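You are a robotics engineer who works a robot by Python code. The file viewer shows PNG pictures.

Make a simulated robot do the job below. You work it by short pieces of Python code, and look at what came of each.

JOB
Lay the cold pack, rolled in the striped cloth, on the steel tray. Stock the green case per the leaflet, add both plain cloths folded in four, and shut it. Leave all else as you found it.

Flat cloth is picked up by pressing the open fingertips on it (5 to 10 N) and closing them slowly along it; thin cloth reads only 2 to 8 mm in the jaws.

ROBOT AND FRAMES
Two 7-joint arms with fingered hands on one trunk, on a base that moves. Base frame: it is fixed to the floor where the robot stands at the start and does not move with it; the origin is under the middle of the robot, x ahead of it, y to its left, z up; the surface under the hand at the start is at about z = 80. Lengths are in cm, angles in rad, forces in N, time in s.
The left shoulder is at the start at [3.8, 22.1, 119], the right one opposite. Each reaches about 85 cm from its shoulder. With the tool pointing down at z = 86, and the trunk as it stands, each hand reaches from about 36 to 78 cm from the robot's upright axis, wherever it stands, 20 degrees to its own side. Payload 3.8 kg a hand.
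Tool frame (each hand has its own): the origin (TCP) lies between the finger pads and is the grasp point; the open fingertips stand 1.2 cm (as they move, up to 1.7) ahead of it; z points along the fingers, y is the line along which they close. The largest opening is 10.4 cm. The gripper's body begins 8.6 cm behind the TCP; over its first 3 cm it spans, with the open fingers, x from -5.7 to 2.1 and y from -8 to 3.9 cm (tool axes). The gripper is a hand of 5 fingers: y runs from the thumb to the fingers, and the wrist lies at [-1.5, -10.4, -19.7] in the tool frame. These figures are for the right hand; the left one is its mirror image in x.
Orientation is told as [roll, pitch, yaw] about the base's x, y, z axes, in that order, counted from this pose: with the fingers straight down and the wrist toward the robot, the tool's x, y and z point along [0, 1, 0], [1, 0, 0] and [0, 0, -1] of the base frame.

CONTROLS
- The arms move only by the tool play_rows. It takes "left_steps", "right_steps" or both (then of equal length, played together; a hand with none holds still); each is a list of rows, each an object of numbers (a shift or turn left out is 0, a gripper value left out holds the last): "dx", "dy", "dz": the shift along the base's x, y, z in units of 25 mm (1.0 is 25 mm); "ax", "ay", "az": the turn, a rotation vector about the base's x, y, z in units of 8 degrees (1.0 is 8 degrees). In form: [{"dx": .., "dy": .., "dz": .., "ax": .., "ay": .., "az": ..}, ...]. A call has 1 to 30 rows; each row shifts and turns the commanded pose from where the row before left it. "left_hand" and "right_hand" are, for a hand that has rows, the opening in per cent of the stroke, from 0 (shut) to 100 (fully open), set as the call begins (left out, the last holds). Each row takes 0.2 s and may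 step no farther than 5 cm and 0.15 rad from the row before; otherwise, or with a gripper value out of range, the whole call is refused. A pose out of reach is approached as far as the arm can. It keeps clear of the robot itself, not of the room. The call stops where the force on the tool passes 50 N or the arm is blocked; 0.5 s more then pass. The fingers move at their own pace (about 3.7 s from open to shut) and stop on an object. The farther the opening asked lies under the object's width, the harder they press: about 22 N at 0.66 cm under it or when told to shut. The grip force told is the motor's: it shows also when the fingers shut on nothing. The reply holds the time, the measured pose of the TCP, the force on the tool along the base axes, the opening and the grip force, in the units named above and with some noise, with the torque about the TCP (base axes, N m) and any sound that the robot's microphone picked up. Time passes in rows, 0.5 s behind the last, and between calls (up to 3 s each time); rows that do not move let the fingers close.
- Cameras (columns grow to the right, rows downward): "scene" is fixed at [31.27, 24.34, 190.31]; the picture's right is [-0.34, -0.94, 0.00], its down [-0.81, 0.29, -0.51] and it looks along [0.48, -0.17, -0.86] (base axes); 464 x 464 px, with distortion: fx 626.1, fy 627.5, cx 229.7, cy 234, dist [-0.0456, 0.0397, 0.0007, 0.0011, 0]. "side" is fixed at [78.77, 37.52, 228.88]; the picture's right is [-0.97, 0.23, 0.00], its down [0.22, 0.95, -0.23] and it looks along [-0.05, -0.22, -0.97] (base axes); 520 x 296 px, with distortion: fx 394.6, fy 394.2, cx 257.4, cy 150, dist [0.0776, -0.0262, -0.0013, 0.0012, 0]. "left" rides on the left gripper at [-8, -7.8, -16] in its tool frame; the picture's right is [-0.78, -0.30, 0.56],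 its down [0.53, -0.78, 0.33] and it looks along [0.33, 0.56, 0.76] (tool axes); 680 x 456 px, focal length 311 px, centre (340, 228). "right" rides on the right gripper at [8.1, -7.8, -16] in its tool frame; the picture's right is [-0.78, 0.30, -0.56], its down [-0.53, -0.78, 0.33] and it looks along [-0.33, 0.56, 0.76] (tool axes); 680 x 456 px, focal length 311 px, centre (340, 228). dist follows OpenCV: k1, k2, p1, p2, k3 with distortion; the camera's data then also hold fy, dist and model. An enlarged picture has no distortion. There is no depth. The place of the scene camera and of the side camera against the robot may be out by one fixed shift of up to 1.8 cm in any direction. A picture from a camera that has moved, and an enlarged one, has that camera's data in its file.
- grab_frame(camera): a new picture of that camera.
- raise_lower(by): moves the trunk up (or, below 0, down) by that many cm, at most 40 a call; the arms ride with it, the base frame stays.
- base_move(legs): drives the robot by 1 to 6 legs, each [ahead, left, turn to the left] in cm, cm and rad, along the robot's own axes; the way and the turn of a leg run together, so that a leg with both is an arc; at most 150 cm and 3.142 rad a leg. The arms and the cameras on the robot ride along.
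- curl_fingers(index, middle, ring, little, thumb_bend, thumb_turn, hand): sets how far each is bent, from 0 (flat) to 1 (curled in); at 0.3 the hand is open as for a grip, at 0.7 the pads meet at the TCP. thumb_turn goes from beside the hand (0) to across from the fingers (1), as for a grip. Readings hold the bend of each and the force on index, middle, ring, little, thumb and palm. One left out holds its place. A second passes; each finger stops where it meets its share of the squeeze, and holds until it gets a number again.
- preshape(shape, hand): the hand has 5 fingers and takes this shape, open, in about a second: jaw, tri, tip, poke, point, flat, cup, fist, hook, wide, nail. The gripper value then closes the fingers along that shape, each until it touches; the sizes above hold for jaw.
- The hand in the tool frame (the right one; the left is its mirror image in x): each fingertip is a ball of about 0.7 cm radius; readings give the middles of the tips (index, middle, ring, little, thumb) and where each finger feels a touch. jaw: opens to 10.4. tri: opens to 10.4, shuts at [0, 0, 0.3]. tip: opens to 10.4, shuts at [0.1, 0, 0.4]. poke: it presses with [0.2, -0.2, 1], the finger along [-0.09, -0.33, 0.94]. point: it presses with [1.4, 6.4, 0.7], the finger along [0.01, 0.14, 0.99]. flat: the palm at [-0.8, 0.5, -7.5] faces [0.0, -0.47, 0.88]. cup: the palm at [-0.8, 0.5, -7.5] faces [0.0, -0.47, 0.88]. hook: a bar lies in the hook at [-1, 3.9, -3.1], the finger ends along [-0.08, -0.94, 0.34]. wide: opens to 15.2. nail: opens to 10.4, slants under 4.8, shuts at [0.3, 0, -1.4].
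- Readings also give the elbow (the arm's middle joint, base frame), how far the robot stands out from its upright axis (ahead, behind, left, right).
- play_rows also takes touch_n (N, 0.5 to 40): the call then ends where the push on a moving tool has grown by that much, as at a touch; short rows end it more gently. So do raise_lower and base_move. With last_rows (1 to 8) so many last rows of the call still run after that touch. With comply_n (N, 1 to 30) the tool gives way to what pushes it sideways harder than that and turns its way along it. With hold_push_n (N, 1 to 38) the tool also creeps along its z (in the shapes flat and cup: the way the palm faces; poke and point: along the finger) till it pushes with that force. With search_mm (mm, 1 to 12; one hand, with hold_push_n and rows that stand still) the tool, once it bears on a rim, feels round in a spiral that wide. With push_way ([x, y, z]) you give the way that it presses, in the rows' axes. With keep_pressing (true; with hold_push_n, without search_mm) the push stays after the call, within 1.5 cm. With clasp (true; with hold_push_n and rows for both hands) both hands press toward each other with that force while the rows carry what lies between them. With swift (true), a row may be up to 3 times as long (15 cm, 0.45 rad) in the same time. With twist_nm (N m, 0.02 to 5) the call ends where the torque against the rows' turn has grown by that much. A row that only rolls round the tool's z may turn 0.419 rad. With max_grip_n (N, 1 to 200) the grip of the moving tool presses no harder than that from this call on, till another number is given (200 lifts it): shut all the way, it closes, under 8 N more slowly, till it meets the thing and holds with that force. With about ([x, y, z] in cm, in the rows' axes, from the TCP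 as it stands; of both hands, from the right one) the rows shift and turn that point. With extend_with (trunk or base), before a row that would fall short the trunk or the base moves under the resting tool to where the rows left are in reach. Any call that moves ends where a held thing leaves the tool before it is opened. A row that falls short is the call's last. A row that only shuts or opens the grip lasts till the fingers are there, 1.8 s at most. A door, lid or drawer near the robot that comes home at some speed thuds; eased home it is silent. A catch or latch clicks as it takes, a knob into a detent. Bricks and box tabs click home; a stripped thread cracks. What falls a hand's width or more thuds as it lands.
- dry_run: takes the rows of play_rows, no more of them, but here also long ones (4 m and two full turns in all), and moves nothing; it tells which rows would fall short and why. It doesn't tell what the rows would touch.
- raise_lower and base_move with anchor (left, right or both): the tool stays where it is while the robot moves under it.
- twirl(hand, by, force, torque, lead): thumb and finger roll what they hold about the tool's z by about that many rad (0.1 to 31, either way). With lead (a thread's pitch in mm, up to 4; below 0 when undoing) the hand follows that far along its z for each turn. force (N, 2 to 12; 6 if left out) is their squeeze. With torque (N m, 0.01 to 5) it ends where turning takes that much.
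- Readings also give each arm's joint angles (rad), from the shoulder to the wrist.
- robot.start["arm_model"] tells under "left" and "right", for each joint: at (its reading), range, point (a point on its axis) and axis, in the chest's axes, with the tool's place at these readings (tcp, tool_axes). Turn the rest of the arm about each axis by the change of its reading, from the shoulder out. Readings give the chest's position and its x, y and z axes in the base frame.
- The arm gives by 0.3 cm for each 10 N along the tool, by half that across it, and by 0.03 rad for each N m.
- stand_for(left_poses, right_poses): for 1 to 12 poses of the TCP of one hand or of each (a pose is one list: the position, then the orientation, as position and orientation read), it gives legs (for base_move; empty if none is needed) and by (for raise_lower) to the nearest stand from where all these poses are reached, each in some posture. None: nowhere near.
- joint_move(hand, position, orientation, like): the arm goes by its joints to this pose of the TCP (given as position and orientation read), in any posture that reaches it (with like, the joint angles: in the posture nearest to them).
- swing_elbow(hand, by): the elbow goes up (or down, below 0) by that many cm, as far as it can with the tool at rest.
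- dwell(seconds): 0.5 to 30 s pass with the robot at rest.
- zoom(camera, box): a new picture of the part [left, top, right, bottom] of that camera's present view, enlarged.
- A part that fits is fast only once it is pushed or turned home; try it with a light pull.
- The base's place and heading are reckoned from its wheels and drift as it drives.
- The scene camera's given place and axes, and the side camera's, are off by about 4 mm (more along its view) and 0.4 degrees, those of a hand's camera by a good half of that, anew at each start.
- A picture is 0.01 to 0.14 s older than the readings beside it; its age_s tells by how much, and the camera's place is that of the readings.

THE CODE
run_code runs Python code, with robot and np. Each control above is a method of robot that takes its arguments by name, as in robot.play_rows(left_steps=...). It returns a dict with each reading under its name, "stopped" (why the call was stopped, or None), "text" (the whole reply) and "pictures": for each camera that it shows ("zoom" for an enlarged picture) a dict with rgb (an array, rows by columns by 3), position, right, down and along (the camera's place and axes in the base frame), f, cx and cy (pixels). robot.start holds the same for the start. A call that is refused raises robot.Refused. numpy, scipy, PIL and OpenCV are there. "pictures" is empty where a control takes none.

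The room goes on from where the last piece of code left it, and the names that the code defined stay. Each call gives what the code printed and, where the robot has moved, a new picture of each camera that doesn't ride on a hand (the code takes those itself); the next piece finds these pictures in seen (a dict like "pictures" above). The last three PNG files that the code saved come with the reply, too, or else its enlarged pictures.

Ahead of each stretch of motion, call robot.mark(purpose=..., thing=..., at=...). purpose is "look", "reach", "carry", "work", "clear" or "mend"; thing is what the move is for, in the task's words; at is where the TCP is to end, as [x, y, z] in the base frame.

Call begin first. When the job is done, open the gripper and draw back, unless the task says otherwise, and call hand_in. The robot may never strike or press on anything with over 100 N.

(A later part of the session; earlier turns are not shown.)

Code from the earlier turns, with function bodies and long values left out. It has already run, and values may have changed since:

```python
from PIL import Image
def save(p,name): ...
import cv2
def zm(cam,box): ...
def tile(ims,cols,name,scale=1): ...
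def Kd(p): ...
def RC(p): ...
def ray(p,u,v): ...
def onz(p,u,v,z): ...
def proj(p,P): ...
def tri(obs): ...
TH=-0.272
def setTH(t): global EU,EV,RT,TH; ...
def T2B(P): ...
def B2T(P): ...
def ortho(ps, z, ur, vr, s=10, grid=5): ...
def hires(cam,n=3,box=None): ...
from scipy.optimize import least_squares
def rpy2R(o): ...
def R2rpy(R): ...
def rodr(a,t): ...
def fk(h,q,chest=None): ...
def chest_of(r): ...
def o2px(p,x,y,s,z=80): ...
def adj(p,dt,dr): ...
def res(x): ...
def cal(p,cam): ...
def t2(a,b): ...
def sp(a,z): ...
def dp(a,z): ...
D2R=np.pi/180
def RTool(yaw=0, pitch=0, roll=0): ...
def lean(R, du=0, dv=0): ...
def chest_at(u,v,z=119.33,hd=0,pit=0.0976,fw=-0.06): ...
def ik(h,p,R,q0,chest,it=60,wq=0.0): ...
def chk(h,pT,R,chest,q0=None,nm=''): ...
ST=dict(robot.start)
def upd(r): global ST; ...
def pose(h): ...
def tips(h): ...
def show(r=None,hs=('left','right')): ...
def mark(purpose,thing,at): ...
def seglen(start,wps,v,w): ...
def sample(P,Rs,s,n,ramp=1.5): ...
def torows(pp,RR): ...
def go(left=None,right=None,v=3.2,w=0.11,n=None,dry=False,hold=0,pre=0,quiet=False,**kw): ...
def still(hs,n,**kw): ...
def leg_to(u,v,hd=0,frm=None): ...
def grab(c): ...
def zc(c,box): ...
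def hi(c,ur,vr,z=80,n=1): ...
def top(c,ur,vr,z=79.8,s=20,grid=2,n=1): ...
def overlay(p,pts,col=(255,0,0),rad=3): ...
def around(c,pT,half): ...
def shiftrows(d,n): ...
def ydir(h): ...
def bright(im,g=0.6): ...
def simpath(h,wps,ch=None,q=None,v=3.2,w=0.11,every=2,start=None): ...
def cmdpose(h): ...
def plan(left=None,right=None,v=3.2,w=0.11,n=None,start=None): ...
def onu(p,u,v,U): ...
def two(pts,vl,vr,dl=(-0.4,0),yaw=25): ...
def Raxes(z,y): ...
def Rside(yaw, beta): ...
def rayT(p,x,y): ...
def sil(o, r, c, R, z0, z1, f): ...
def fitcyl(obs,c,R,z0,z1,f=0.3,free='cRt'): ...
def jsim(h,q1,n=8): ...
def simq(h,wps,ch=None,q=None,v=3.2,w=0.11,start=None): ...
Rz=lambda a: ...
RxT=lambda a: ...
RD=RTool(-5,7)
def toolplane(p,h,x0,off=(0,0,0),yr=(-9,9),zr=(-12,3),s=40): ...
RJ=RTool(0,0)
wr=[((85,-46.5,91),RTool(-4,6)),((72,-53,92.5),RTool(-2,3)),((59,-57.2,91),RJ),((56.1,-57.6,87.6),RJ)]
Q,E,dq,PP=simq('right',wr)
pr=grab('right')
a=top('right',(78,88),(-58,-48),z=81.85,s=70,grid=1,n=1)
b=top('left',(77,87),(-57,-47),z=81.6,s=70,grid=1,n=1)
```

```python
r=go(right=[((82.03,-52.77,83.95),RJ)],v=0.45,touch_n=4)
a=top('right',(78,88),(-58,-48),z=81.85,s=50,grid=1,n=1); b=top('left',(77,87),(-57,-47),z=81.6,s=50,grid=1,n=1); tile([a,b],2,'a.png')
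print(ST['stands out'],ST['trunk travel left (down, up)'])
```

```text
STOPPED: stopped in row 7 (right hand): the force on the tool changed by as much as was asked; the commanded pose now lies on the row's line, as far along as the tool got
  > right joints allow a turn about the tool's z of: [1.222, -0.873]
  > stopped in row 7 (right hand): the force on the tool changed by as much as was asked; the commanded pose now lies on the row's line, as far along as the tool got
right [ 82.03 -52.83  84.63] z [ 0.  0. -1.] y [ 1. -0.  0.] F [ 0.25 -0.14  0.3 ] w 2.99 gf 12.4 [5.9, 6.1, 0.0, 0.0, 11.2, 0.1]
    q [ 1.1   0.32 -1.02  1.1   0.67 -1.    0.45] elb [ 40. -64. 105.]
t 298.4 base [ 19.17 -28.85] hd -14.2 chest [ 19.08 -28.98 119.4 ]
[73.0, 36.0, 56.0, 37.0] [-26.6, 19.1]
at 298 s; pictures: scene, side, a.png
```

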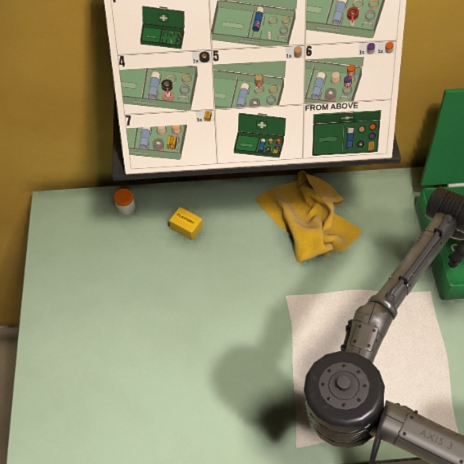

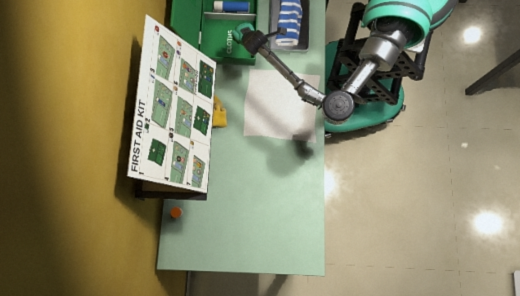

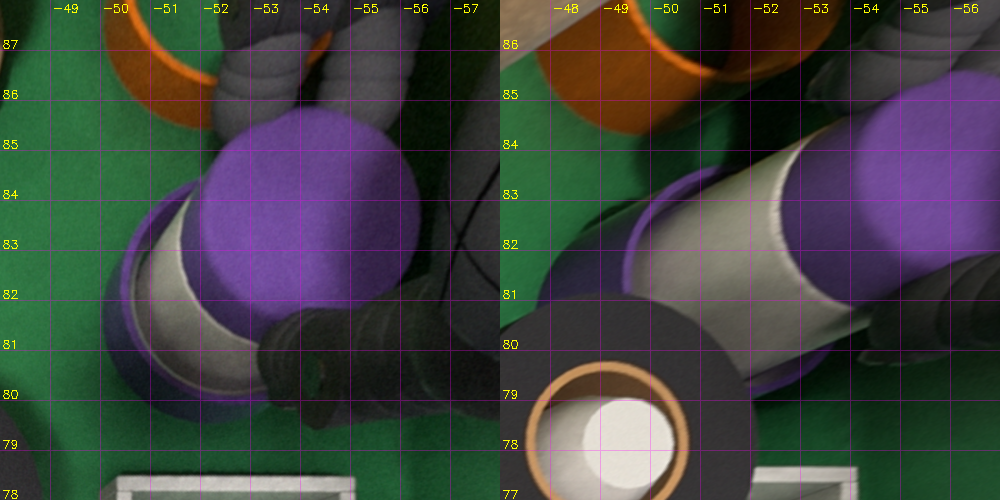

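```python
ql=np.array(ST['left_joint angles']); qr=np.array(ST['right_joint angles'])
for vb,hd in [(25,-12),(30,-14),(35,-16)]:
    chk('left',(90.5,35.2,83),RTool(-37,10),chest_at(19,vb,hd=hd),ql,'plasters %d %d'%(vb,hd))
for vb,hd in [(45,25),(50,22),(55,18),(60,15),(50,28)]:
    for yw in [-20,0]:
        chk('right',(97.7,47.5,83.9),RTool(yw,6),chest_at(19,vb,hd=hd),qr,'orange %d %d yw %d'%(vb,hd,yw))
for vb,hd in [(-28,0),(-28,4),(-33,0),(-24,5)]:
    chk('right',(88.6,-53,84.4),RTool(-42,6),chest_at(19.3,vb,hd=hd),qr,'place or %d %d'%(vb,hd))
for vb,hd in [(-28,-15),(-28,-22),(-33,-18),(-36,-12)]:
    chk('left',(74.5,-52,83.4),RTool(-90,10),chest_at(19.3,vb,hd=hd),ql,'place pl %d %d'%(vb,hd))
a=around('scene',(91.4,34.9,81.5),6); Image.fromarray(np.asarray(a['rgb']).astype(np.uint8)).save('a.png')
b=top('scene',(84,104),(28,54),z=83.3,s=30,grid=2,n=2); Image.fromarray(b).save('b.png')
```

```text
plasters 25 -12 left [90.5 35.2 83. ] err 0.0 0.00 q [ 0.94  0.63 -0.81  1.09  1.16 -0.72 -0.29] margin 1.03 j2 elb [ 50.  57. 104.] wr [ 80.  45. 101.]
plasters 30 -14 left [90.5 35.2 83. ] err 0.0 0.00 q [ 0.96  0.61 -0.87  1.12  1.06 -0.7  -0.13] margin 1.01 j2 elb [ 52.  60. 104.] wr [ 80.  45. 101.]
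plasters 35 -16 left [90.5 35.2 83. ] err 0.0 0.00 q [ 0.98  0.57 -0.91  1.11  0.96 -0.7   0.01] margin 0.97 j2 elb [ 53.  62. 104.] wr [ 80.  45. 101.]
orange 45 25 yw -20 right [97.7 47.5 83.9] err 0.0 0.00 q [ 1.21  0.29 -0.95  0.61  0.24 -1.11  1.21] margin 0.58 j4 elb [ 58.  32. 108.] wr [ 85.  50. 102.]
orange 45 25 yw 0 right [97.7 47.5 83.9] err 0.0 0.00 q [ 1.12  0.45 -0.92  0.83  0.4  -0.95  0.87] margin 0.80 j4 elb [ 58.  27. 106.] wr [ 85.  46. 102.]
orange 50 22 yw -20 right [97.7 47.5 83.9] err 0.0 0.00 q [ 1.17  0.35 -0.93  0.71  0.25 -1.11  1.16] margin 0.67 j4 elb [ 58.  33. 107.] wr [ 85.  50. 102.]
orange 50 22 yw 0 right [97.7 47.5 83.9] err 0.0 0.00 q [ 1.1   0.49 -0.91  0.87  0.45 -0.93  0.81] margin 0.83 j4 elb [ 57.  29. 106.] wr [ 85.  46. 102.]
orange 55 18 yw -20 right [97.7 47.5 83.9] err 0.0 0.00 q [ 1.17  0.35 -0.93  0.7   0.28 -1.06  1.09] margin 0.67 j4 elb [ 56.  36. 107.] wr [ 85.  50. 102.]
orange 55 18 yw 0 right [97.7 47.5 83.9] err 0.0 0.00 q [ 1.12  0.48 -0.91  0.83  0.51 -0.88  0.71] margin 0.80 j4 elb [ 56.  32. 106.] wr [ 85.  46. 102.]
orange 60 15 yw -20 right [97.7 47.5 83.9] err 0.0 0.00 q [ 1.17  0.37 -0.92  0.7   0.31 -1.01  1.02] margin 0.66 j4 elb [ 55.  38. 107.] wr [ 85.  50. 102.]
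orange 60 15 yw 0 right [97.7 47.5 83.9] err 0.0 0.00 q [ 1.12  0.49 -0.9   0.8   0.57 -0.83  0.6 ] margin 0.76 j4 elb [ 55.  35. 107.] wr [ 85.  46. 102.]
orange 50 28 yw -20 right [97.7 47.5 83.9] err 0.0 0.00 q [ 1.06  0.55 -0.87  0.93  0.27 -1.19  1.21] margin 0.82 j6 elb [ 59.  31. 106.] wr [ 85.  50. 102.]
orange 50 28 yw 0 right [97.7 47.5 83.9] err 0.0 0.00 q [ 1.01  0.68 -0.86  1.05  0.47 -0.97  0.88] margin 1.01 j4 elb [ 58.  27. 106.] wr [ 85.  46. 102.]
place or -28 0 right [ 88.6 -53.   84.4] err 0.0 0.00 q [ 1.12  0.37 -1.    0.97  0.24 -1.3   1.31] margin 0.71 j6 elb [ 48. -58. 106.] wr [ 78. -46. 103.]
place or -28 4 right [ 88.6 -53.   84.4] err 0.0 0.00 q [ 1.06  0.49 -0.97  1.09  0.25 -1.34  1.34] margin 0.67 j6 elb [ 49. -60. 105.] wr [ 78. -46. 103.]
place or -33 0 right [ 88.6 -53.   84.4] err 0.0 0.00 q [ 1.15  0.27 -1.07  0.92  0.24 -1.34  1.38] margin 0.67 j6 elb [ 49. -60. 106.] wr [ 78. -46. 103.]
place or -24 5 right [ 88.6 -53.   84.4] err 0.0 0.00 q [ 1.03  0.59 -0.93  1.13  0.29 -1.3   1.3 ] margin 0.71 j6 elb [ 48. -58. 105.] wr [ 78. -46. 103.]
place pl -28 -15 left [ 74.5 -52.   83.4] err 0.0 0.00 q [ 1.11  0.08 -1.03  0.84  1.47 -0.93 -0.92] margin 0.48 j2 elb [ 54. -15. 105.] wr [ 76. -38. 101.]
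place pl -28 -22 left [ 74.5 -52.   83.4] err 0.0 0.00 q [ 1.01  0.28 -0.94  1.06  1.37 -0.93 -0.79] margin 0.68 j2 elb [ 55. -13. 103.] wr [ 76. -38. 101.]
place pl -33 -18 left [ 74.5 -52.   83.4] err 0.0 0.00 q [ 0.98  0.31 -0.92  1.13  1.4  -0.98 -0.84] margin 0.72 j2 elb [ 54. -14. 102.] wr [ 76. -38. 101.]
place pl -36 -12 left [ 74.5 -52.   83.4] err 0.0 0.00 q [ 1.02  0.24 -0.96  1.06  1.45 -1.01 -0.93] margin 0.64 j2 elb [ 52. -16. 103.] wr [ 76. -38. 101.]
at 298 s; pictures: a.png, b.png
```

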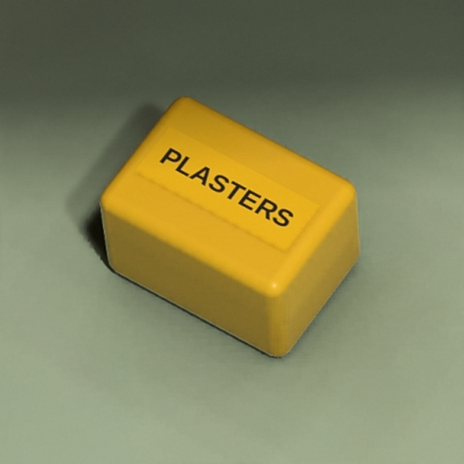

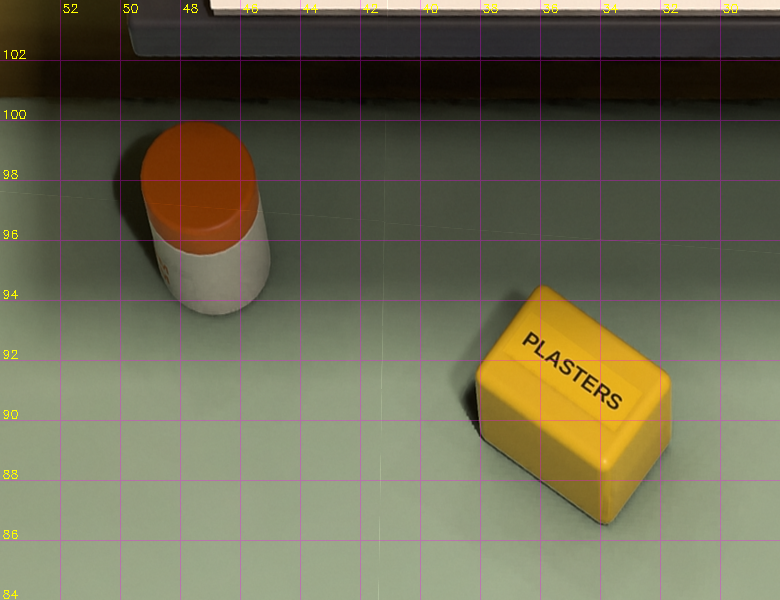

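```python
def rel2T(p,b=None):
    if b is None:
        bb=ST['robot x, y, heading']; b=list(B2T([bb[0],bb[1],0])[:2])+[(bb[2]-TH)/D2R]
    a=b[2]*D2R; return np.array([b[0]+p[0]*np.cos(a)-p[1]*np.sin(a),b[1]+p[0]*np.sin(a)+p[1]*np.cos(a),p[2]])
def hdT(): return (ST['robot x, y, heading'][2]-TH)/D2R
mark('clear','purple jar',(66,-60,93))
r=go(right=[((82.03,-52.8,84.7),RJ)],n=1,hold=2,right_hand=45,quiet=True); print(ST['right_grip_width'],ST['right_finger forces'],B2T(ST['right_contact_force']))
r=go(right=[((82.0,-52.8,88),RJ)],v=2.0,quiet=True)
a=top('right',(70,94),(-60,-40),z=84.7,s=36,grid=1,n=1); Image.fromarray(a).save('a.png')
pc=rel2T((52,-20,93)); print(pc)
wr=[((80,-53.5,91.5),RTool(-5,1)),(pc,RTool(hdT()-42,6))]
Q,E,dq,PP=simq('right',wr); print(Q[-1],E,dq,PP[-1][3])
r=go(right=wr)
mark('reach','plasters box',(90.7,35,82.8))
r=upd(robot.base_move(legs=[leg_to(19,28,-13)]))
r=upd(robot.preshape(shape='tip',hand='left')); show(r); print(np.array(ST['left_fingertips']))
pl=grab('left'); pr=grab('right'); tile([pl['rgb'],pr['rgb']],2,'b.png')
```

```text
4.37 [0.0, 0.0, 0.0, 0.1, 0.0, 0.0] [-0.07 -0.12 -0.5 ]
[ 64.69 -60.96  93.  ]
[ 0.9   0.67 -0.92  1.96  0.27 -1.91  1.49] 1.2948936606537331e-05 0.14600812311161238 [ 31.86 -71.73 103.39]
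  > right joints allow a turn about the tool's z of: [0.175, -4.363]
right [ 64.64 -60.91  93.1 ] z [ 0.06 -0.08 -0.99] y [ 0.55 -0.83  0.1 ] F [ 0.34 -0.11 -0.3 ] w 4.69 gf 0.0 [0.0, 0.0, 0.1, 0.0, 0.0, 0.0]
    q [ 0.88  0.67 -0.9   1.96  0.26 -1.9   1.49] elb [ 32. -72. 103.]
t 303.2 base [ 19.16 -28.85] hd -14.0 chest [ 19.06 -28.99 119.46]
left [72.88 43.75 93.96] z [ 0. -0. -1.] y [ 0.43 -0.9   0.  ] F [ 0.4 -0.3  0. ] w 8.94 gf 0.1 [0.1, 0.0, 0.0, 0.1, 0.0, 0.0]
    q [ 0.97  1.27 -0.93  1.85  1.64 -1.   -0.45] elb [ 44.  74. 114.]
right [65.24 -2.18 93.05] z [ 0.06 -0.08 -0.99] y [ 0.57 -0.82  0.1 ] F [-0.1  -0.03 -0.3 ] w 4.69 gf 0.0 [0.1, 0.1, 0.0, 0.0, 0.0, 0.0]
    q [ 0.89  0.66 -0.9   1.96  0.26 -1.9   1.48] elb [ 32. -13. 103.]
t 308.3 base [19.49 28.82] hd -13.4 chest [ 19.23  29.14 119.47]
[[ 0.04  5.79  0.15]
 [ 0.91 -0.31 -4.41]
 [ 2.48 -0.68 -5.62]
 [ 3.79 -0.77 -6.18]
 [-0.02 -5.88  0.14]]
at 308 s; pictures: scene, side, a.png, b.png
```

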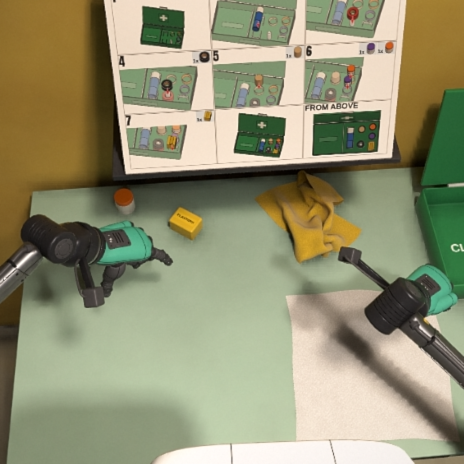

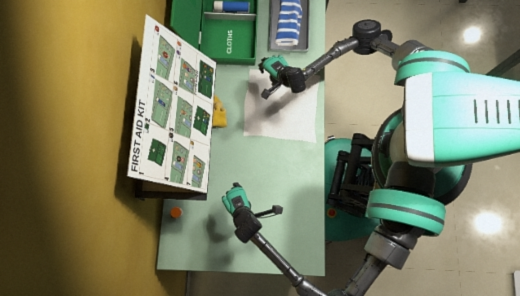

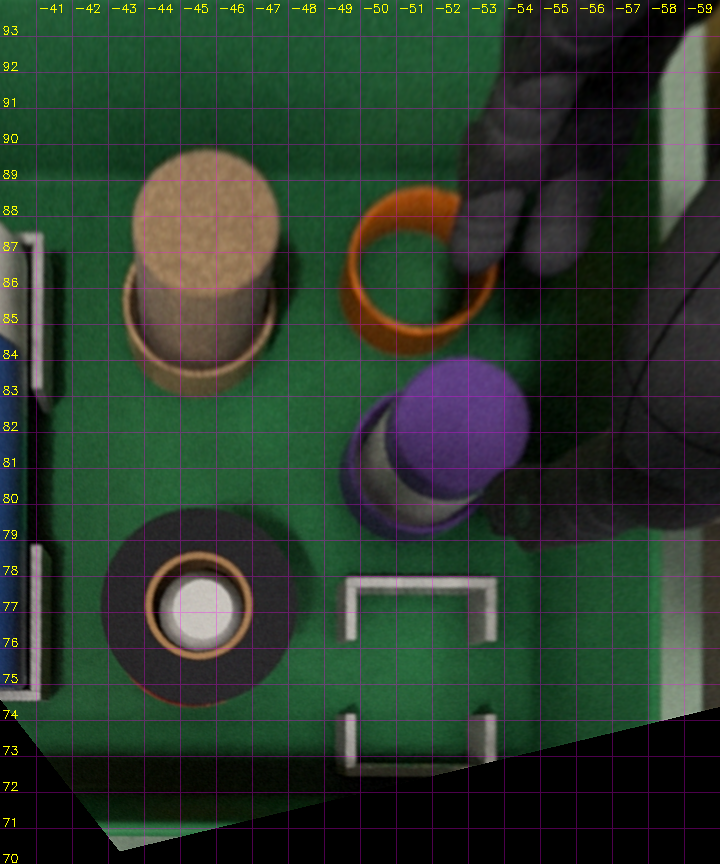

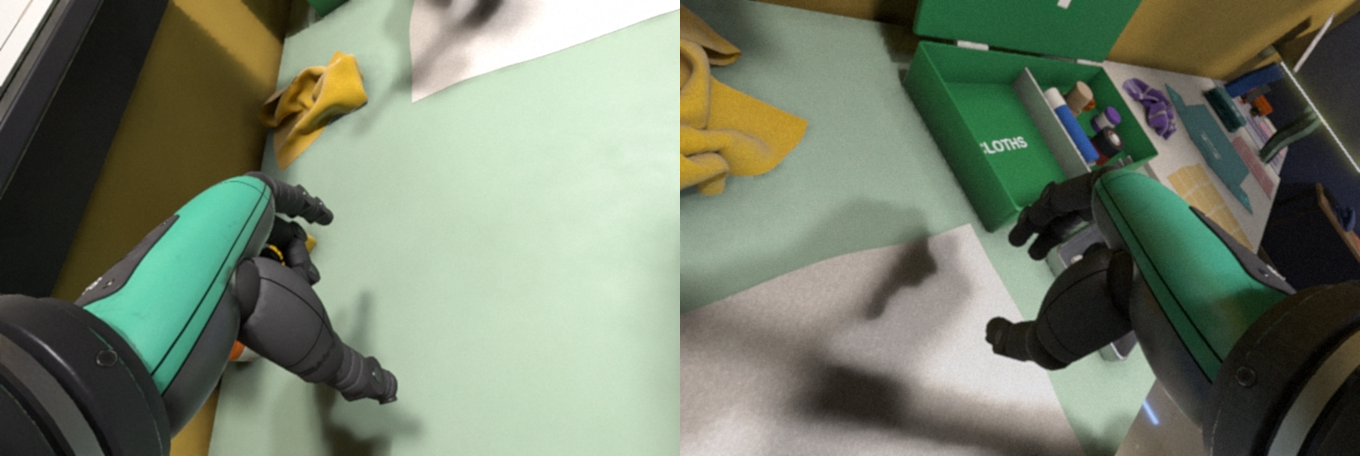

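```python
RPL=RTool(-24,15)
wl=[((81,40,90),RTool(-42,9)),((89.6,35.6,86.8),RPL)]
Q,E,dq,PP=simq('left',wl); print(Q[-1],E,dq)
W=PP[:,5]; print('shelf dist',min(np.linalg.norm([max(0,82.3-1-p[0]),max(0,p[1]-45),max(0,109-p[2])]) for p in W))
r=go(left=wl,left_hand=62); print(np.array(ST['left_fingertips']))
pl=grab('left'); print(B2T(pl['position'])); PL1=around('left',(90.7,35.2,82),7)
a=top('left',(83,99),(27,43),z=83.3,s=44,grid=1,n=1); Image.fromarray(a).save('a.png'); Image.fromarray(np.asarray(PL1['rgb']).astype(np.uint8)).save('b.png')
```

```text
[ 0.97  0.76 -1.    1.41  0.68 -0.7   0.52] 1.0945681769858483e-05 0.15485998435193438
shelf dist 7.675708123774395
  > left joints allow a turn about the tool's z of: [1.396, -2.094]
left [89.6  35.56 86.81] z [ 0.23 -0.11 -0.97] y [ 0.88 -0.4   0.26] F [-0.14 -0.25 -0.5 ] w 6.49 gf 0.1 [0.0, 0.0, 0.0, 0.1, 0.1, 0.0]
    q [ 0.95  0.75 -0.96  1.4   0.69 -0.71  0.48] elb [ 50.  63. 105.]
t 312.8 base [19.49 28.83] hd -13.4 chest [ 19.23  29.14 119.47]
[[ 0.    3.91  0.39]
 [ 0.92 -0.45 -4.7 ]
 [ 2.48 -0.68 -5.62]
 [ 3.79 -0.77 -6.18]
 [-0.04 -4.05  0.3 ]]
[ 75.67  33.07 100.26]
at 313 s; pictures: scene, side, a.png, b.png
```

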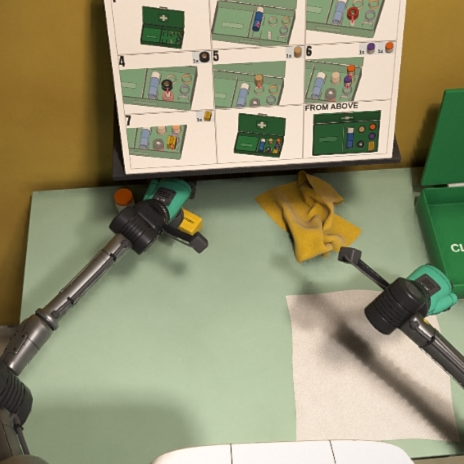

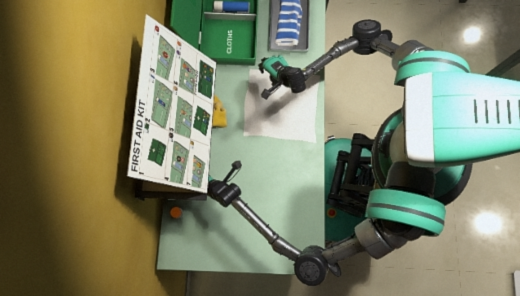

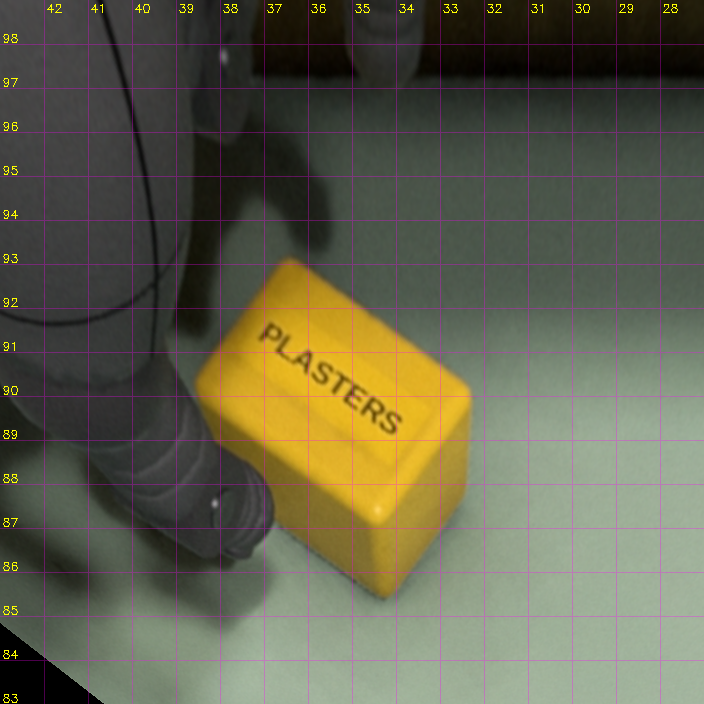

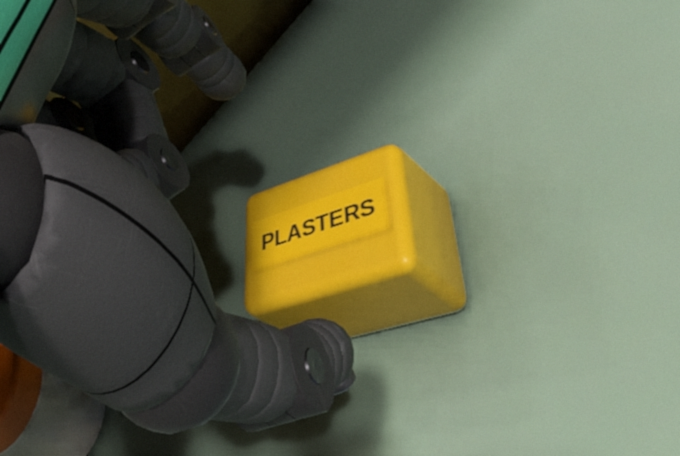

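```python
def boxsil(o,r,c,Rb,half,f=0.3):
    oo=(o-c)@Rb; rr=r@Rb; t0=-(oo*rr).sum(1); ts=t0[:,None]+np.linspace(-4.5,4.5,361)[None]
    P=oo[:,None,:]+ts[...,None]*rr[:,None,:]; q=np.abs(P)-(np.array(half)-f)
    d=np.linalg.norm(np.maximum(q,0),axis=2)+np.minimum(q.max(2),0)-f
    return d.min(1)
def raysT(p,pts):
    a=[rayT(p,x,y) for x,y in pts]; return np.array([k[0] for k in a]),np.array([k[1] for k in a])
def ycont(p,thr=0.55,step=6,dark=True):
    im=cv2.GaussianBlur(np.asarray(p['rgb']).astype(np.float32),(0,0),1.5)
    s=((im[...,0]-im[...,2])/(im[...,0]+10)>thr)&(im[...,0]>im[...,1]*1.12)&(im[...,0]>60)
    n,lab,st,ce=cv2.connectedComponentsWithStats(s.astype(np.uint8)); H,W=s.shape
    k=1+np.argmax(st[1:,4]/(1+(np.hypot(ce[1:,0]-W/2,ce[1:,1]-H/2)/100)**2))
    c=max(cv2.findContours((lab==k).astype(np.uint8),cv2.RETR_EXTERNAL,cv2.CHAIN_APPROX_NONE)[0],key=len)[:,0,:]
    return c[::step].astype(float)
pts=ycont(PL1); keep=~((pts[:,0]<360)&(pts[:,1]>305)); pts=pts[keep]
o,r=raysT(PL1,pts)
def res(x,z0=79.75):
    Rb=rodr(np.array([0,0,1.]),x[2]*D2R); return boxsil(o,r,np.array([x[0],x[1],z0+x[5]/2]),Rb,[x[3]/2,x[4]/2,x[5]/2],0.3)
for z0 in [79.6,79.75,79.9]:
    s=least_squares(res,[90.2,35.4,54,5.5,3.8,3.3],loss='soft_l1',f_scale=0.03,diff_step=1e-4,args=(z0,)); print(z0,s.x,np.sqrt(np.mean(s.fun**2)))
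im=np.asarray(PL1['rgb']).astype(np.uint8).copy()
for x,y in pts: cv2.circle(im,(int(x),int(y)),2,(255,0,0),1)
Image.fromarray(im).save('a.png')
```

```text
79.6 [90.53 35.5  53.78  5.37  3.77  3.48] 0.013797918142060111
79.75 [90.43 35.48 53.79  5.34  3.74  3.45] 0.013711446193105322
79.9 [90.32 35.46 53.79  5.3   3.72  3.43] 0.013631635312057876
at 313 s; pictures: a.png
```

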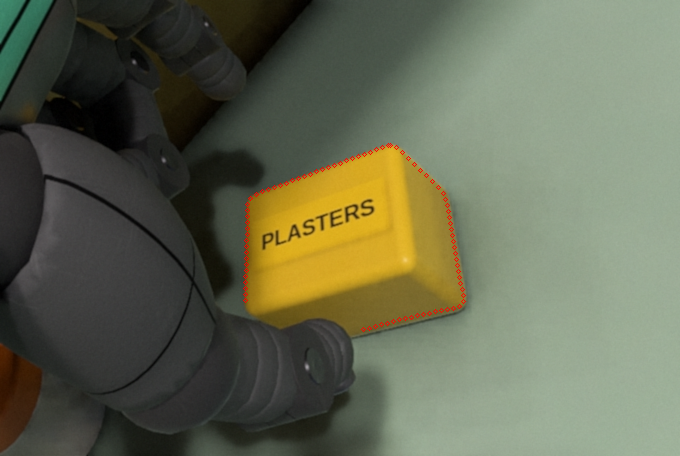

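```python
r=go(left=[((90.25,35.35,84.6),RPL),((90.32,35.33,82.3),RPL)],v=1.6,quiet=True)
r=still(['left'],5,left_hand=20,max_grip_n=11); print(tips('left'))
assert 2.7<ST['left_grip_width']<3.9
PL2=around('left',(90.4,35.4,81.5),5); Image.fromarray(np.asarray(PL2['rgb']).astype(np.uint8)).save('a.png')
pc=rel2T((56,4,93)); print(pc)
wl=[((90.1,35.3,85),RPL),((86,33,88.5),RTool(-34,15)),(pc,RTool(hdT()-58,15))]
Q,E,dq,PP=simq('left',wl); print(Q[-1],E,dq,PP[-1][3]); W=PP[:,5]; print('shelf dist',min(np.linalg.norm([max(0,82.3-1-p[0]),max(0,p[1]-45),max(0,109-p[2])]) for p in W))
```

```text
> left joints allow a turn about the tool's z of: [0.175, -1.92]
left [90.35 35.35 82.33] z [ 0.24 -0.11 -0.96] y [ 0.88 -0.39  0.26] F [ 0.03 -0.1   0.  ] w 3.62 gf 11.3 [9.2, 0.1, 0.0, 0.0, 9.4, 0.0]
    q [ 0.93  0.69 -1.    1.28  0.64 -0.6   0.5 ] elb [ 50.  61. 104.]
t 316.3 base [19.49 28.82] hd -13.4 chest [ 19.22  29.13 119.5 ]
[[92.52 34.41 82.51]
 [89.   36.86 87.68]
 [89.24 38.55 88.4 ]
 [89.59 39.58 88.85]
 [87.81 36.41 81.29]]
[74.9  19.72 93.  ]
[ 1.1   0.7  -1.09  1.63  1.39 -0.79 -0.3 ] 1.264156374708482e-05 0.10873952307880463 [ 52.38  61.36 107.32]
shelf dist 7.877740520933614
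at 316 s; pictures: scene, side, a.png
```

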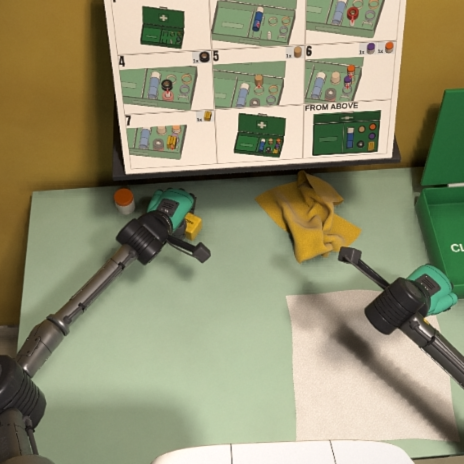

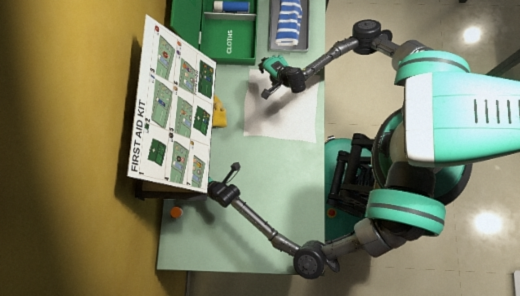

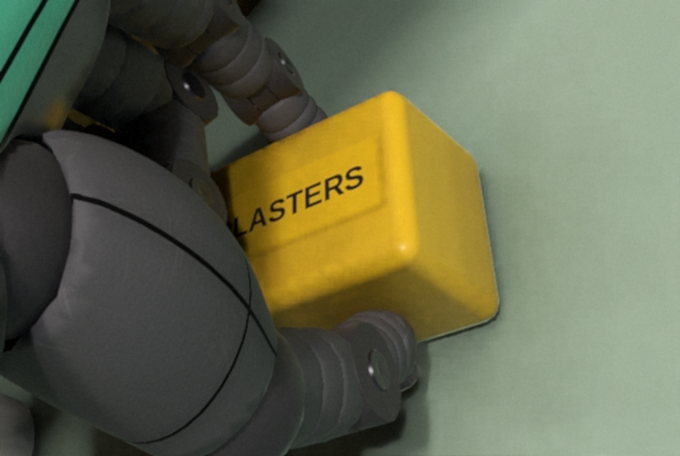

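```python
mark('carry','plasters box',pc)
r=go(left=wl)
assert ST['left_grip_width']>3
mark('reach','orange jar',(97.7,47.5,83.8))
r=upd(robot.base_move(legs=[leg_to(19.3,49.5,27)]))
r=upd(robot.preshape(shape='tip',hand='right')); show(r)
pl=grab('left'); pr=grab('right'); tile([pl['rgb'],pr['rgb']],2,'b.png')
RO=RTool(-22,6)
wr=[((84,54,89),RTool(-20,6)),((92,50.8,86.8),RO),((96.9,47.9,86.2),RO)]
Q,E,dq,PP=simq('right',wr); print(Q[-1],E,dq,PP[-1][3])
def shelfd(p): return np.linalg.norm([max(0,82.3-p[0]),max(0,p[1]-45.3,-0.6-p[1]),max(0,109-p[2])])
print('wrist',min(shelfd(p) for p in PP[:,5]),'forearm',min(shelfd(P[3]+(P[5]-P[3])*t) for P in PP for t in np.linspace(0,1,20)))
```

```text
> left joints allow a turn about the tool's z of: [2.443, -3.316]
left [74.88 19.74 92.98] z [ 0.08 -0.25 -0.97] y [ 0.3  -0.92  0.26] F [ 0.33 -0.43 -0.9 ] w 3.6 gf 11.0 [9.1, 0.0, 0.0, 0.0, 9.0, 0.0]
    q [ 1.09  0.7  -1.08  1.64  1.38 -0.79 -0.31] elb [ 52.  61. 107.]
t 319.0 base [19.49 28.82] hd -13.4 chest [ 19.27  29.15 119.35]
  > stops so far: 1
left [72.26 67.58 92.99] z [ 0.21 -0.16 -0.97] y [ 0.75 -0.61  0.26] F [ 0.9  -0.27 -0.8 ] w 3.6 gf 10.9 [9.2, 0.0, 0.0, 0.0, 9.2, 0.1]
    q [ 1.09  0.7  -1.08  1.64  1.38 -0.79 -0.31] elb [ 31.  91. 107.]
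right [75.92 43.91 93.03] z [ 0.09 -0.03 -0.99] y [ 0.92 -0.39  0.1 ] F [-0.08  0.29 -0.3 ] w 9.86 gf 0.1 [0.0, 0.1, 0.0, 0.1, 0.0, 0.1]
    q [ 0.89  0.66 -0.9   1.96  0.26 -1.91  1.48] elb [ 54.  17. 103.]
t 326.0 base [20.55 45.53] hd 19.2 chest [ 20.31  45.65 119.36]
[ 1.24  0.18 -0.98  0.63  0.22 -1.19  1.23] 1.4598659701883558e-05 0.16921608416646938 [ 57.98  32.41 108.49]
wrist 7.263229559962599 forearm 5.006469047381346
at 326 s; pictures: scene, side, b.png
```

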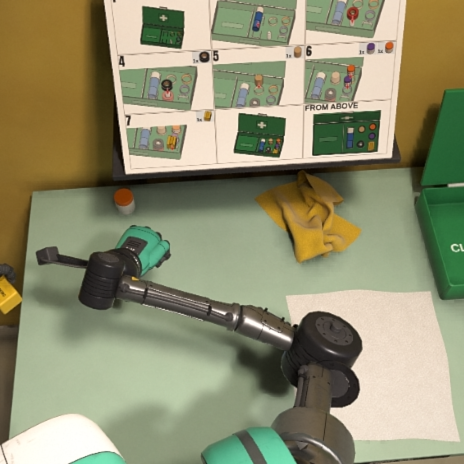

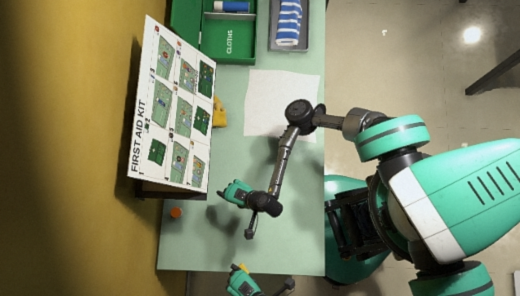

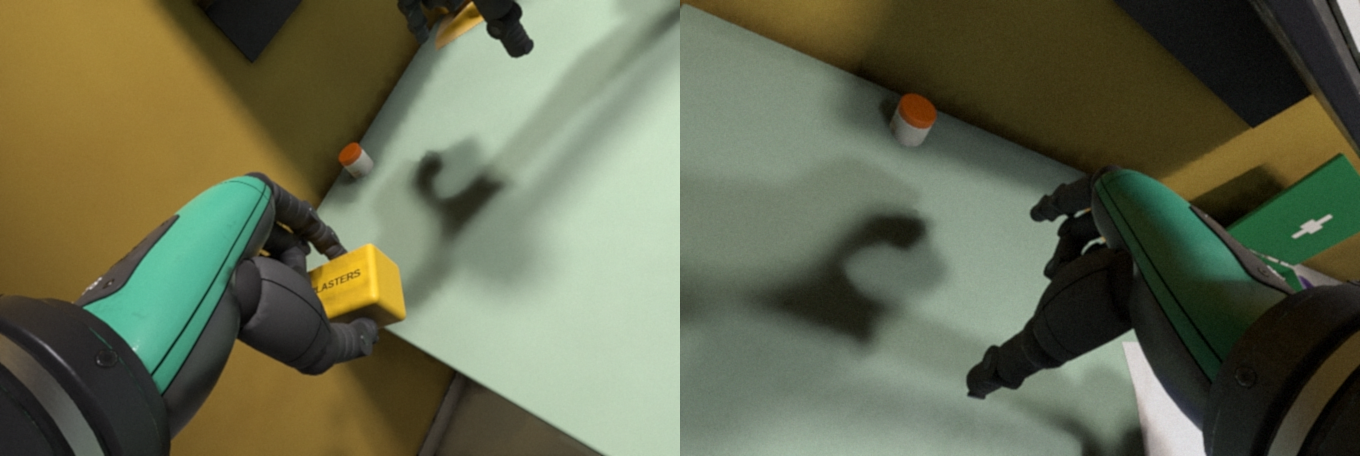

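```python
for k,v in ST.items():
    if k in('text','pictures','arm_model') or k.startswith(('left_','right_')): continue
    print(k,':',v)
z=zc('side',[290,150,450,296]); Image.fromarray(np.clip((np.asarray(z['rgb'])/255.)**0.6*255,0,255).astype(np.uint8)).save('a.png')
a=top('side',(0,70),(10,85),z=25,s=10,grid=5,n=1); b=top('side',(0,70),(10,85),z=80,s=10,grid=5,n=1); tile([np.clip((x/255.)**0.6*255,0,255).astype(np.uint8) for x in (a,b)],2,'b.png')
```

```text
stopped : None
clock : 326.0
trunk travel left (down, up) : [-26.5, 19.1]
robot x, y, heading : [32.03, 38.33, 0.063]
stands out : [62.0, 38.0, 47.0, 46.0]
chest position : [31.83, 38.51, 119.36]
chest axes : [[0.9933, 0.0624, -0.0974], [-0.0627, 0.998, 0.0], [0.0972, 0.0061, 0.9952]]
left joints allow a turn about the tool's z of : [2.443, -3.316]
right joints allow a turn about the tool's z of : [0.175, -4.363]
stopped in row 5 (left hand) : the force on the tool changed by as much as was asked; the commanded pose now lies on the row's line, as far along as the tool got
stopped in row 4 (right hand) : the force on the tool changed by as much as was asked; the commanded pose now lies on the row's line, as far along as the tool got
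stopped in row 5 (right hand) : the force on the tool changed by as much as was asked; the commanded pose now lies on the row's line, as far along as the tool got
left hand out of reach, approached as far as the arm can : row 5 (row 5: joint 1 at its end (1 is at the shoulder); short by 0.7 cm and 0.017 rad)
stopped in row 10 (left hand) : the force on the tool changed by as much as was asked; the commanded pose now lies on the row's line, as far along as the tool got
stopped in row 7 (right hand) : the force on the tool changed by as much as was asked; the commanded pose now lies on the row's line, as far along as the tool got
stops so far : 1
stopped in leg 1 : the robot was blocked (the scanner: something stands in the base's way); the commanded pose is now the measured one
at 326 s; pictures: a.png, b.png
```

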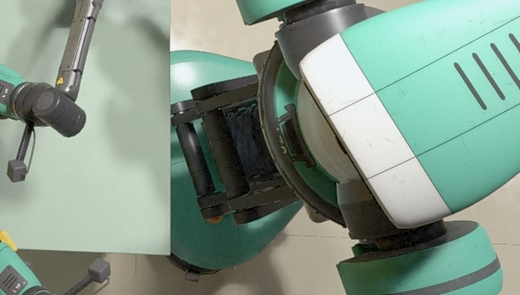

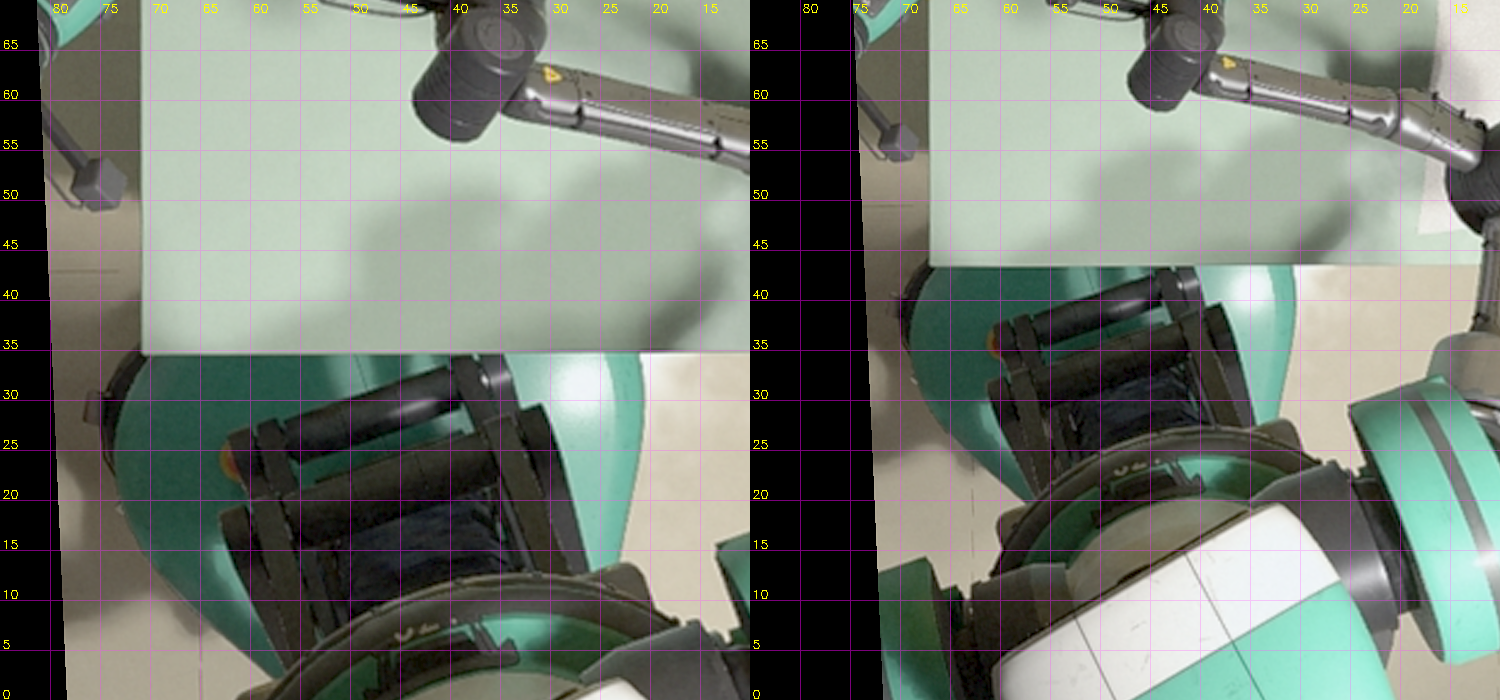

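```python
a=top('right',(90,104),(40,56),z=84.25,s=44,grid=1,n=1); b=top('left',(90,104),(40,56),z=84.0,s=44,grid=1,n=1); tile([np.clip((x/255.)**0.7*255,0,255).astype(np.uint8) for x in (a,b)],2,'a.png')
print(B2T(grab('right')['position']),B2T(grab('left')['position']))
for yw,pt in [(-22,6),(-15,6),(-15,8)]:
    RO=RTool(yw,pt)
    wr=[((85,47,89.5),RTool(-21,6)),((93,47.8,86.8),RO),((97.4,47.8,86.0),RO),((97.9,47.8,83.7),RO)]
    Q,E,dq,PP=simq('right',wr); print(Q[-1],E,dq,PP[-1][3])
    print('wrist',min(shelfd(p) for p in PP[:,5]),'forearm',min(shelfd(P[3]+(P[5]-P[3])*t) for P in PP for t in np.linspace(0,1,20)))
```

```text
[ 70.49  54.87 108.07] [ 57.99  68.76 106.31]
[ 1.31  0.03 -0.97  0.27  0.21 -0.99  1.2 ] 0.00018679446427041178 0.29356714071687917 [ 57.23  36.86 110.4 ]
wrist 6.987618253983743 forearm 5.054481282580025
[ 1.23  0.16 -0.98  0.53  0.26 -1.02  1.11] 3.134051115476731e-05 0.2640628246950386 [ 57.77  32.81 108.2 ]
wrist 5.902626054347991 forearm 4.5803050250480934
[ 1.21  0.19 -0.99  0.59  0.22 -1.03  1.16] 2.2375678240300912e-05 0.2526452512172779 [ 57.68  32.07 107.56]
wrist 6.3628852426747535 forearm 5.163557470980689
at 326 s; pictures: a.png
```

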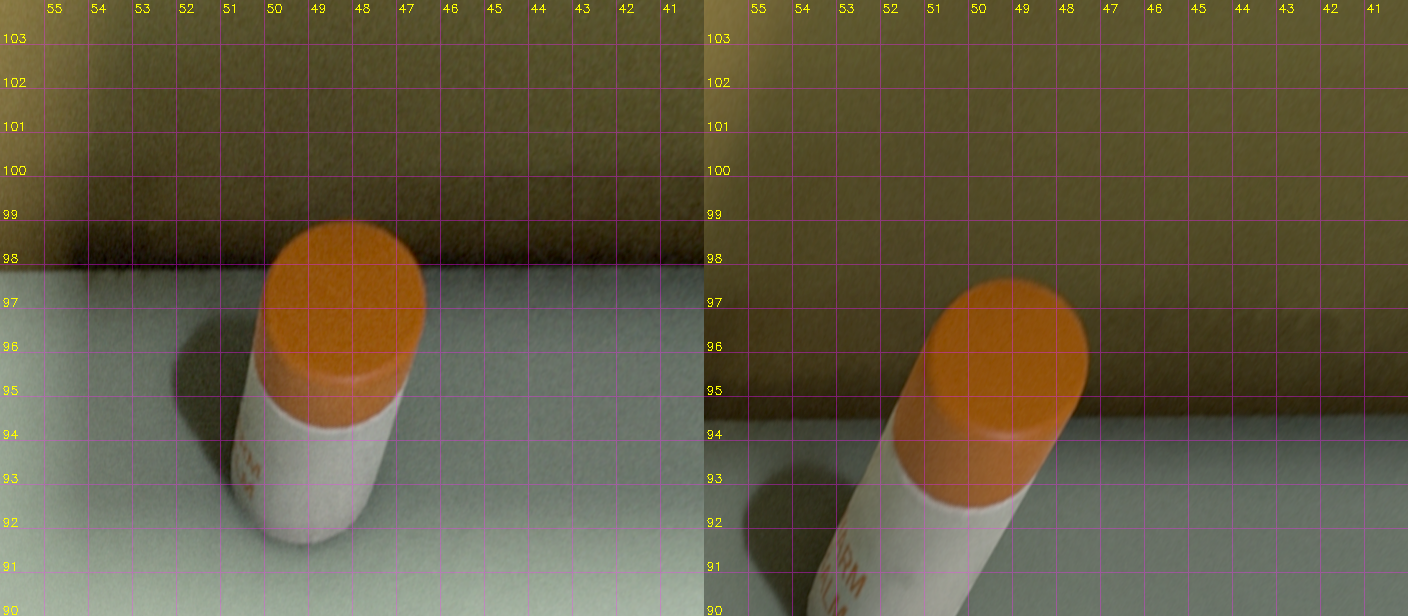

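```python
RO=RTool(-18,8)
wr=[((85,47,89.5),RTool(-21,7)),((92.5,48.2,86.8),RO),((96.8,48.2,85.9),RO)]
Q,E,dq,PP=simq('right',wr); print(Q[-1],E,dq,PP[-1][3])
print('wrist',min(shelfd(p) for p in PP[:,5]),'forearm',min(shelfd(P[3]+(P[5]-P[3])*t) for P in PP for t in np.linspace(0,1,20)))
r=go(right=wr,right_hand=52,v=2.6)
pr=grab('right'); print(B2T(pr['position']),tips('right'))
a=top('right',(90,104),(40,56),z=84.25,s=44,grid=1,n=1); Image.fromarray(np.clip((a/255.)**0.7*255,0,255).astype(np.uint8)).save('a.png'); pl=grab('left'); tile([pl['rgb'],pr['rgb']],2,'b.png')
```

```text
[ 1.2   0.22 -0.99  0.73  0.2  -1.17  1.21] 1.2066612967719787e-05 0.2320256276058299 [ 57.85  30.94 107.41]
wrist 7.316759673752206 forearm 5.667070552928687
  > right joints allow a turn about the tool's z of: [0.175, -1.222]
  > stops so far: 1
right [96.79 48.16 85.99] z [ 0.13 -0.05 -0.99] y [ 0.94 -0.3   0.14] F [-0.18  0.26  0.  ] w 5.42 gf 0.1 [0.0, 0.0, 0.0, 0.1, 0.0, 0.0]
    q [ 1.2   0.22 -0.96  0.74  0.19 -1.17  1.2 ] elb [ 58.  31. 107.]
t 328.6 base [20.55 45.53] hd 19.2 chest [ 20.31  45.65 119.35]
[ 89.93  58.93 100.57] [[100.11  47.12  86.05]
 [ 95.52  47.68  90.57]
 [ 94.65  46.3   91.41]
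 [ 94.11  45.31  91.97]
 [ 93.54  49.33  85.16]]
at 329 s; pictures: scene, side, a.png, b.png
```

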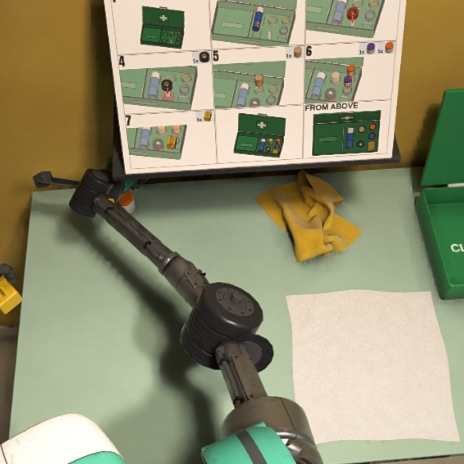

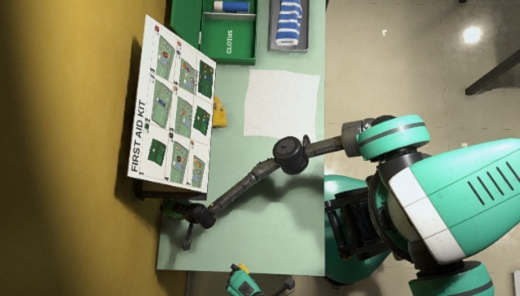

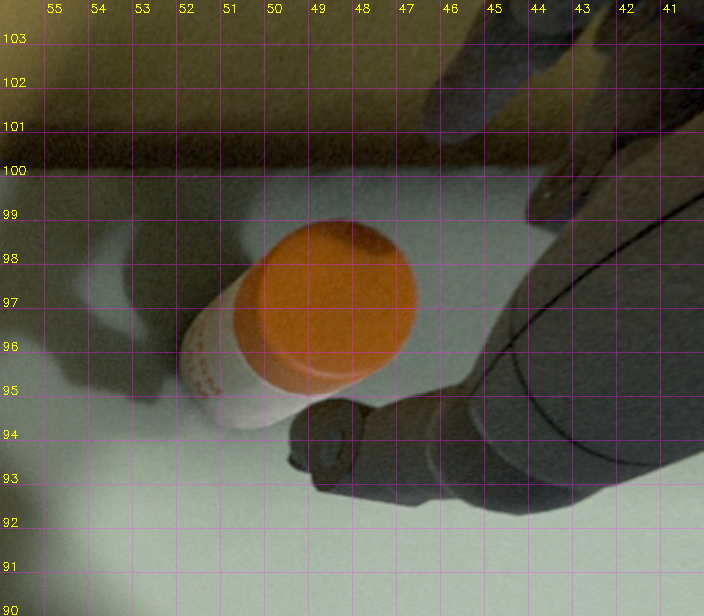

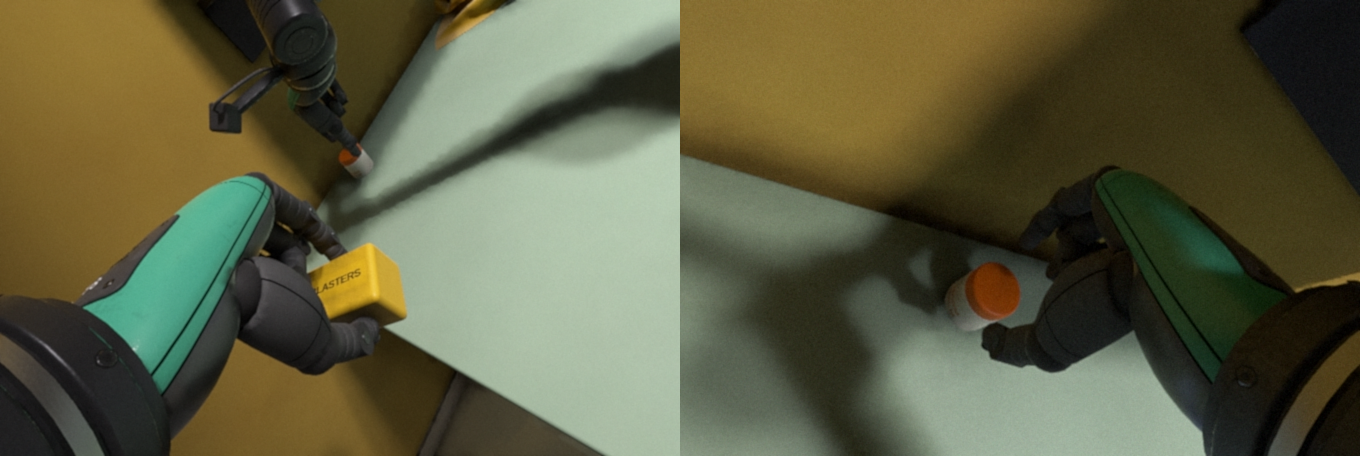

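```python
r=go(right=[((97.17,48.2,85),RO),((97.17,48.2,83.72),RO)],v=1.2,quiet=True)
r=still(['right'],5,right_hand=20,max_grip_n=11); print(tips('right'))
assert 2.7<ST['right_grip_width']<3.9
a=top('right',(90,104),(40,56),z=84.25,s=36,grid=1,n=1)
pc=rel2T((54,-20,93)); print(pc)
wr=[((96.7,48.2,85.6),RO),((91,48.3,86.6),RO),((83,47,89.5),RTool(-19,8)),(pc,RTool(hdT()-40,8))]
Q,E,dq,PP=simq('right',wr); print(Q[-1],E,dq,PP[-1][3])
print('wrist',min(shelfd(p) for p in PP[:,5]),'forearm',min(shelfd(P[3]+(P[5]-P[3])*t) for P in PP for t in np.linspace(0,1,20)))
mark('carry','orange jar',pc)
r=go(right=wr)
pr=grab('right'); pl=grab('left'); tile([pl['rgb'],pr['rgb'],np.clip((a/255.)**0.7*255,0,255).astype(np.uint8)],3,'b.png')
```

```text
> right joints allow a turn about the tool's z of: [0.175, -1.222]
  > stops so far: 1
right [97.21 48.21 83.62] z [ 0.13 -0.04 -0.99] y [ 0.94 -0.31  0.14] F [ 0.   0.  -0.3] w 3.25 gf 11.0 [9.8, 0.0, 0.0, 0.0, 9.7, 0.0]
    q [ 1.2   0.17 -0.97  0.61  0.17 -1.08  1.21] elb [ 57.  32. 107.]
t 332.1 base [20.55 45.53] hd 19.2 chest [ 20.33  45.65 119.35]
[[99.38 47.53 83.49]
 [95.92 47.66 89.31]
 [94.97 46.25 89.86]
 [94.54 45.26 90.5 ]
 [94.94 49.08 82.95]]
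[78.13 44.39 93.  ]
[ 0.89  0.64 -0.9   1.9   0.21 -1.84  1.42] 2.2739335705273513e-05 0.2472006259260342 [ 54.4   17.68 102.88]
wrist 7.37955544311344 forearm 6.233658006093182
  > right joints allow a turn about the tool's z of: [1.396, -4.363]
  > stops so far: 1
right [78.1  44.41 93.05] z [ 0.14 -0.05 -0.99] y [ 0.93 -0.35  0.15] F [-0.14 -0.25 -1.  ] w 3.25 gf 11.2 [9.7, 0.0, 0.1, 0.1, 9.7, 0.0]
    q [ 0.91  0.65 -0.92  1.9   0.22 -1.84  1.44] elb [ 55.  17. 103.]
t 334.4 base [20.55 45.53] hd 19.2 chest [ 20.33  45.66 119.37]
at 334 s; pictures: scene, side
```

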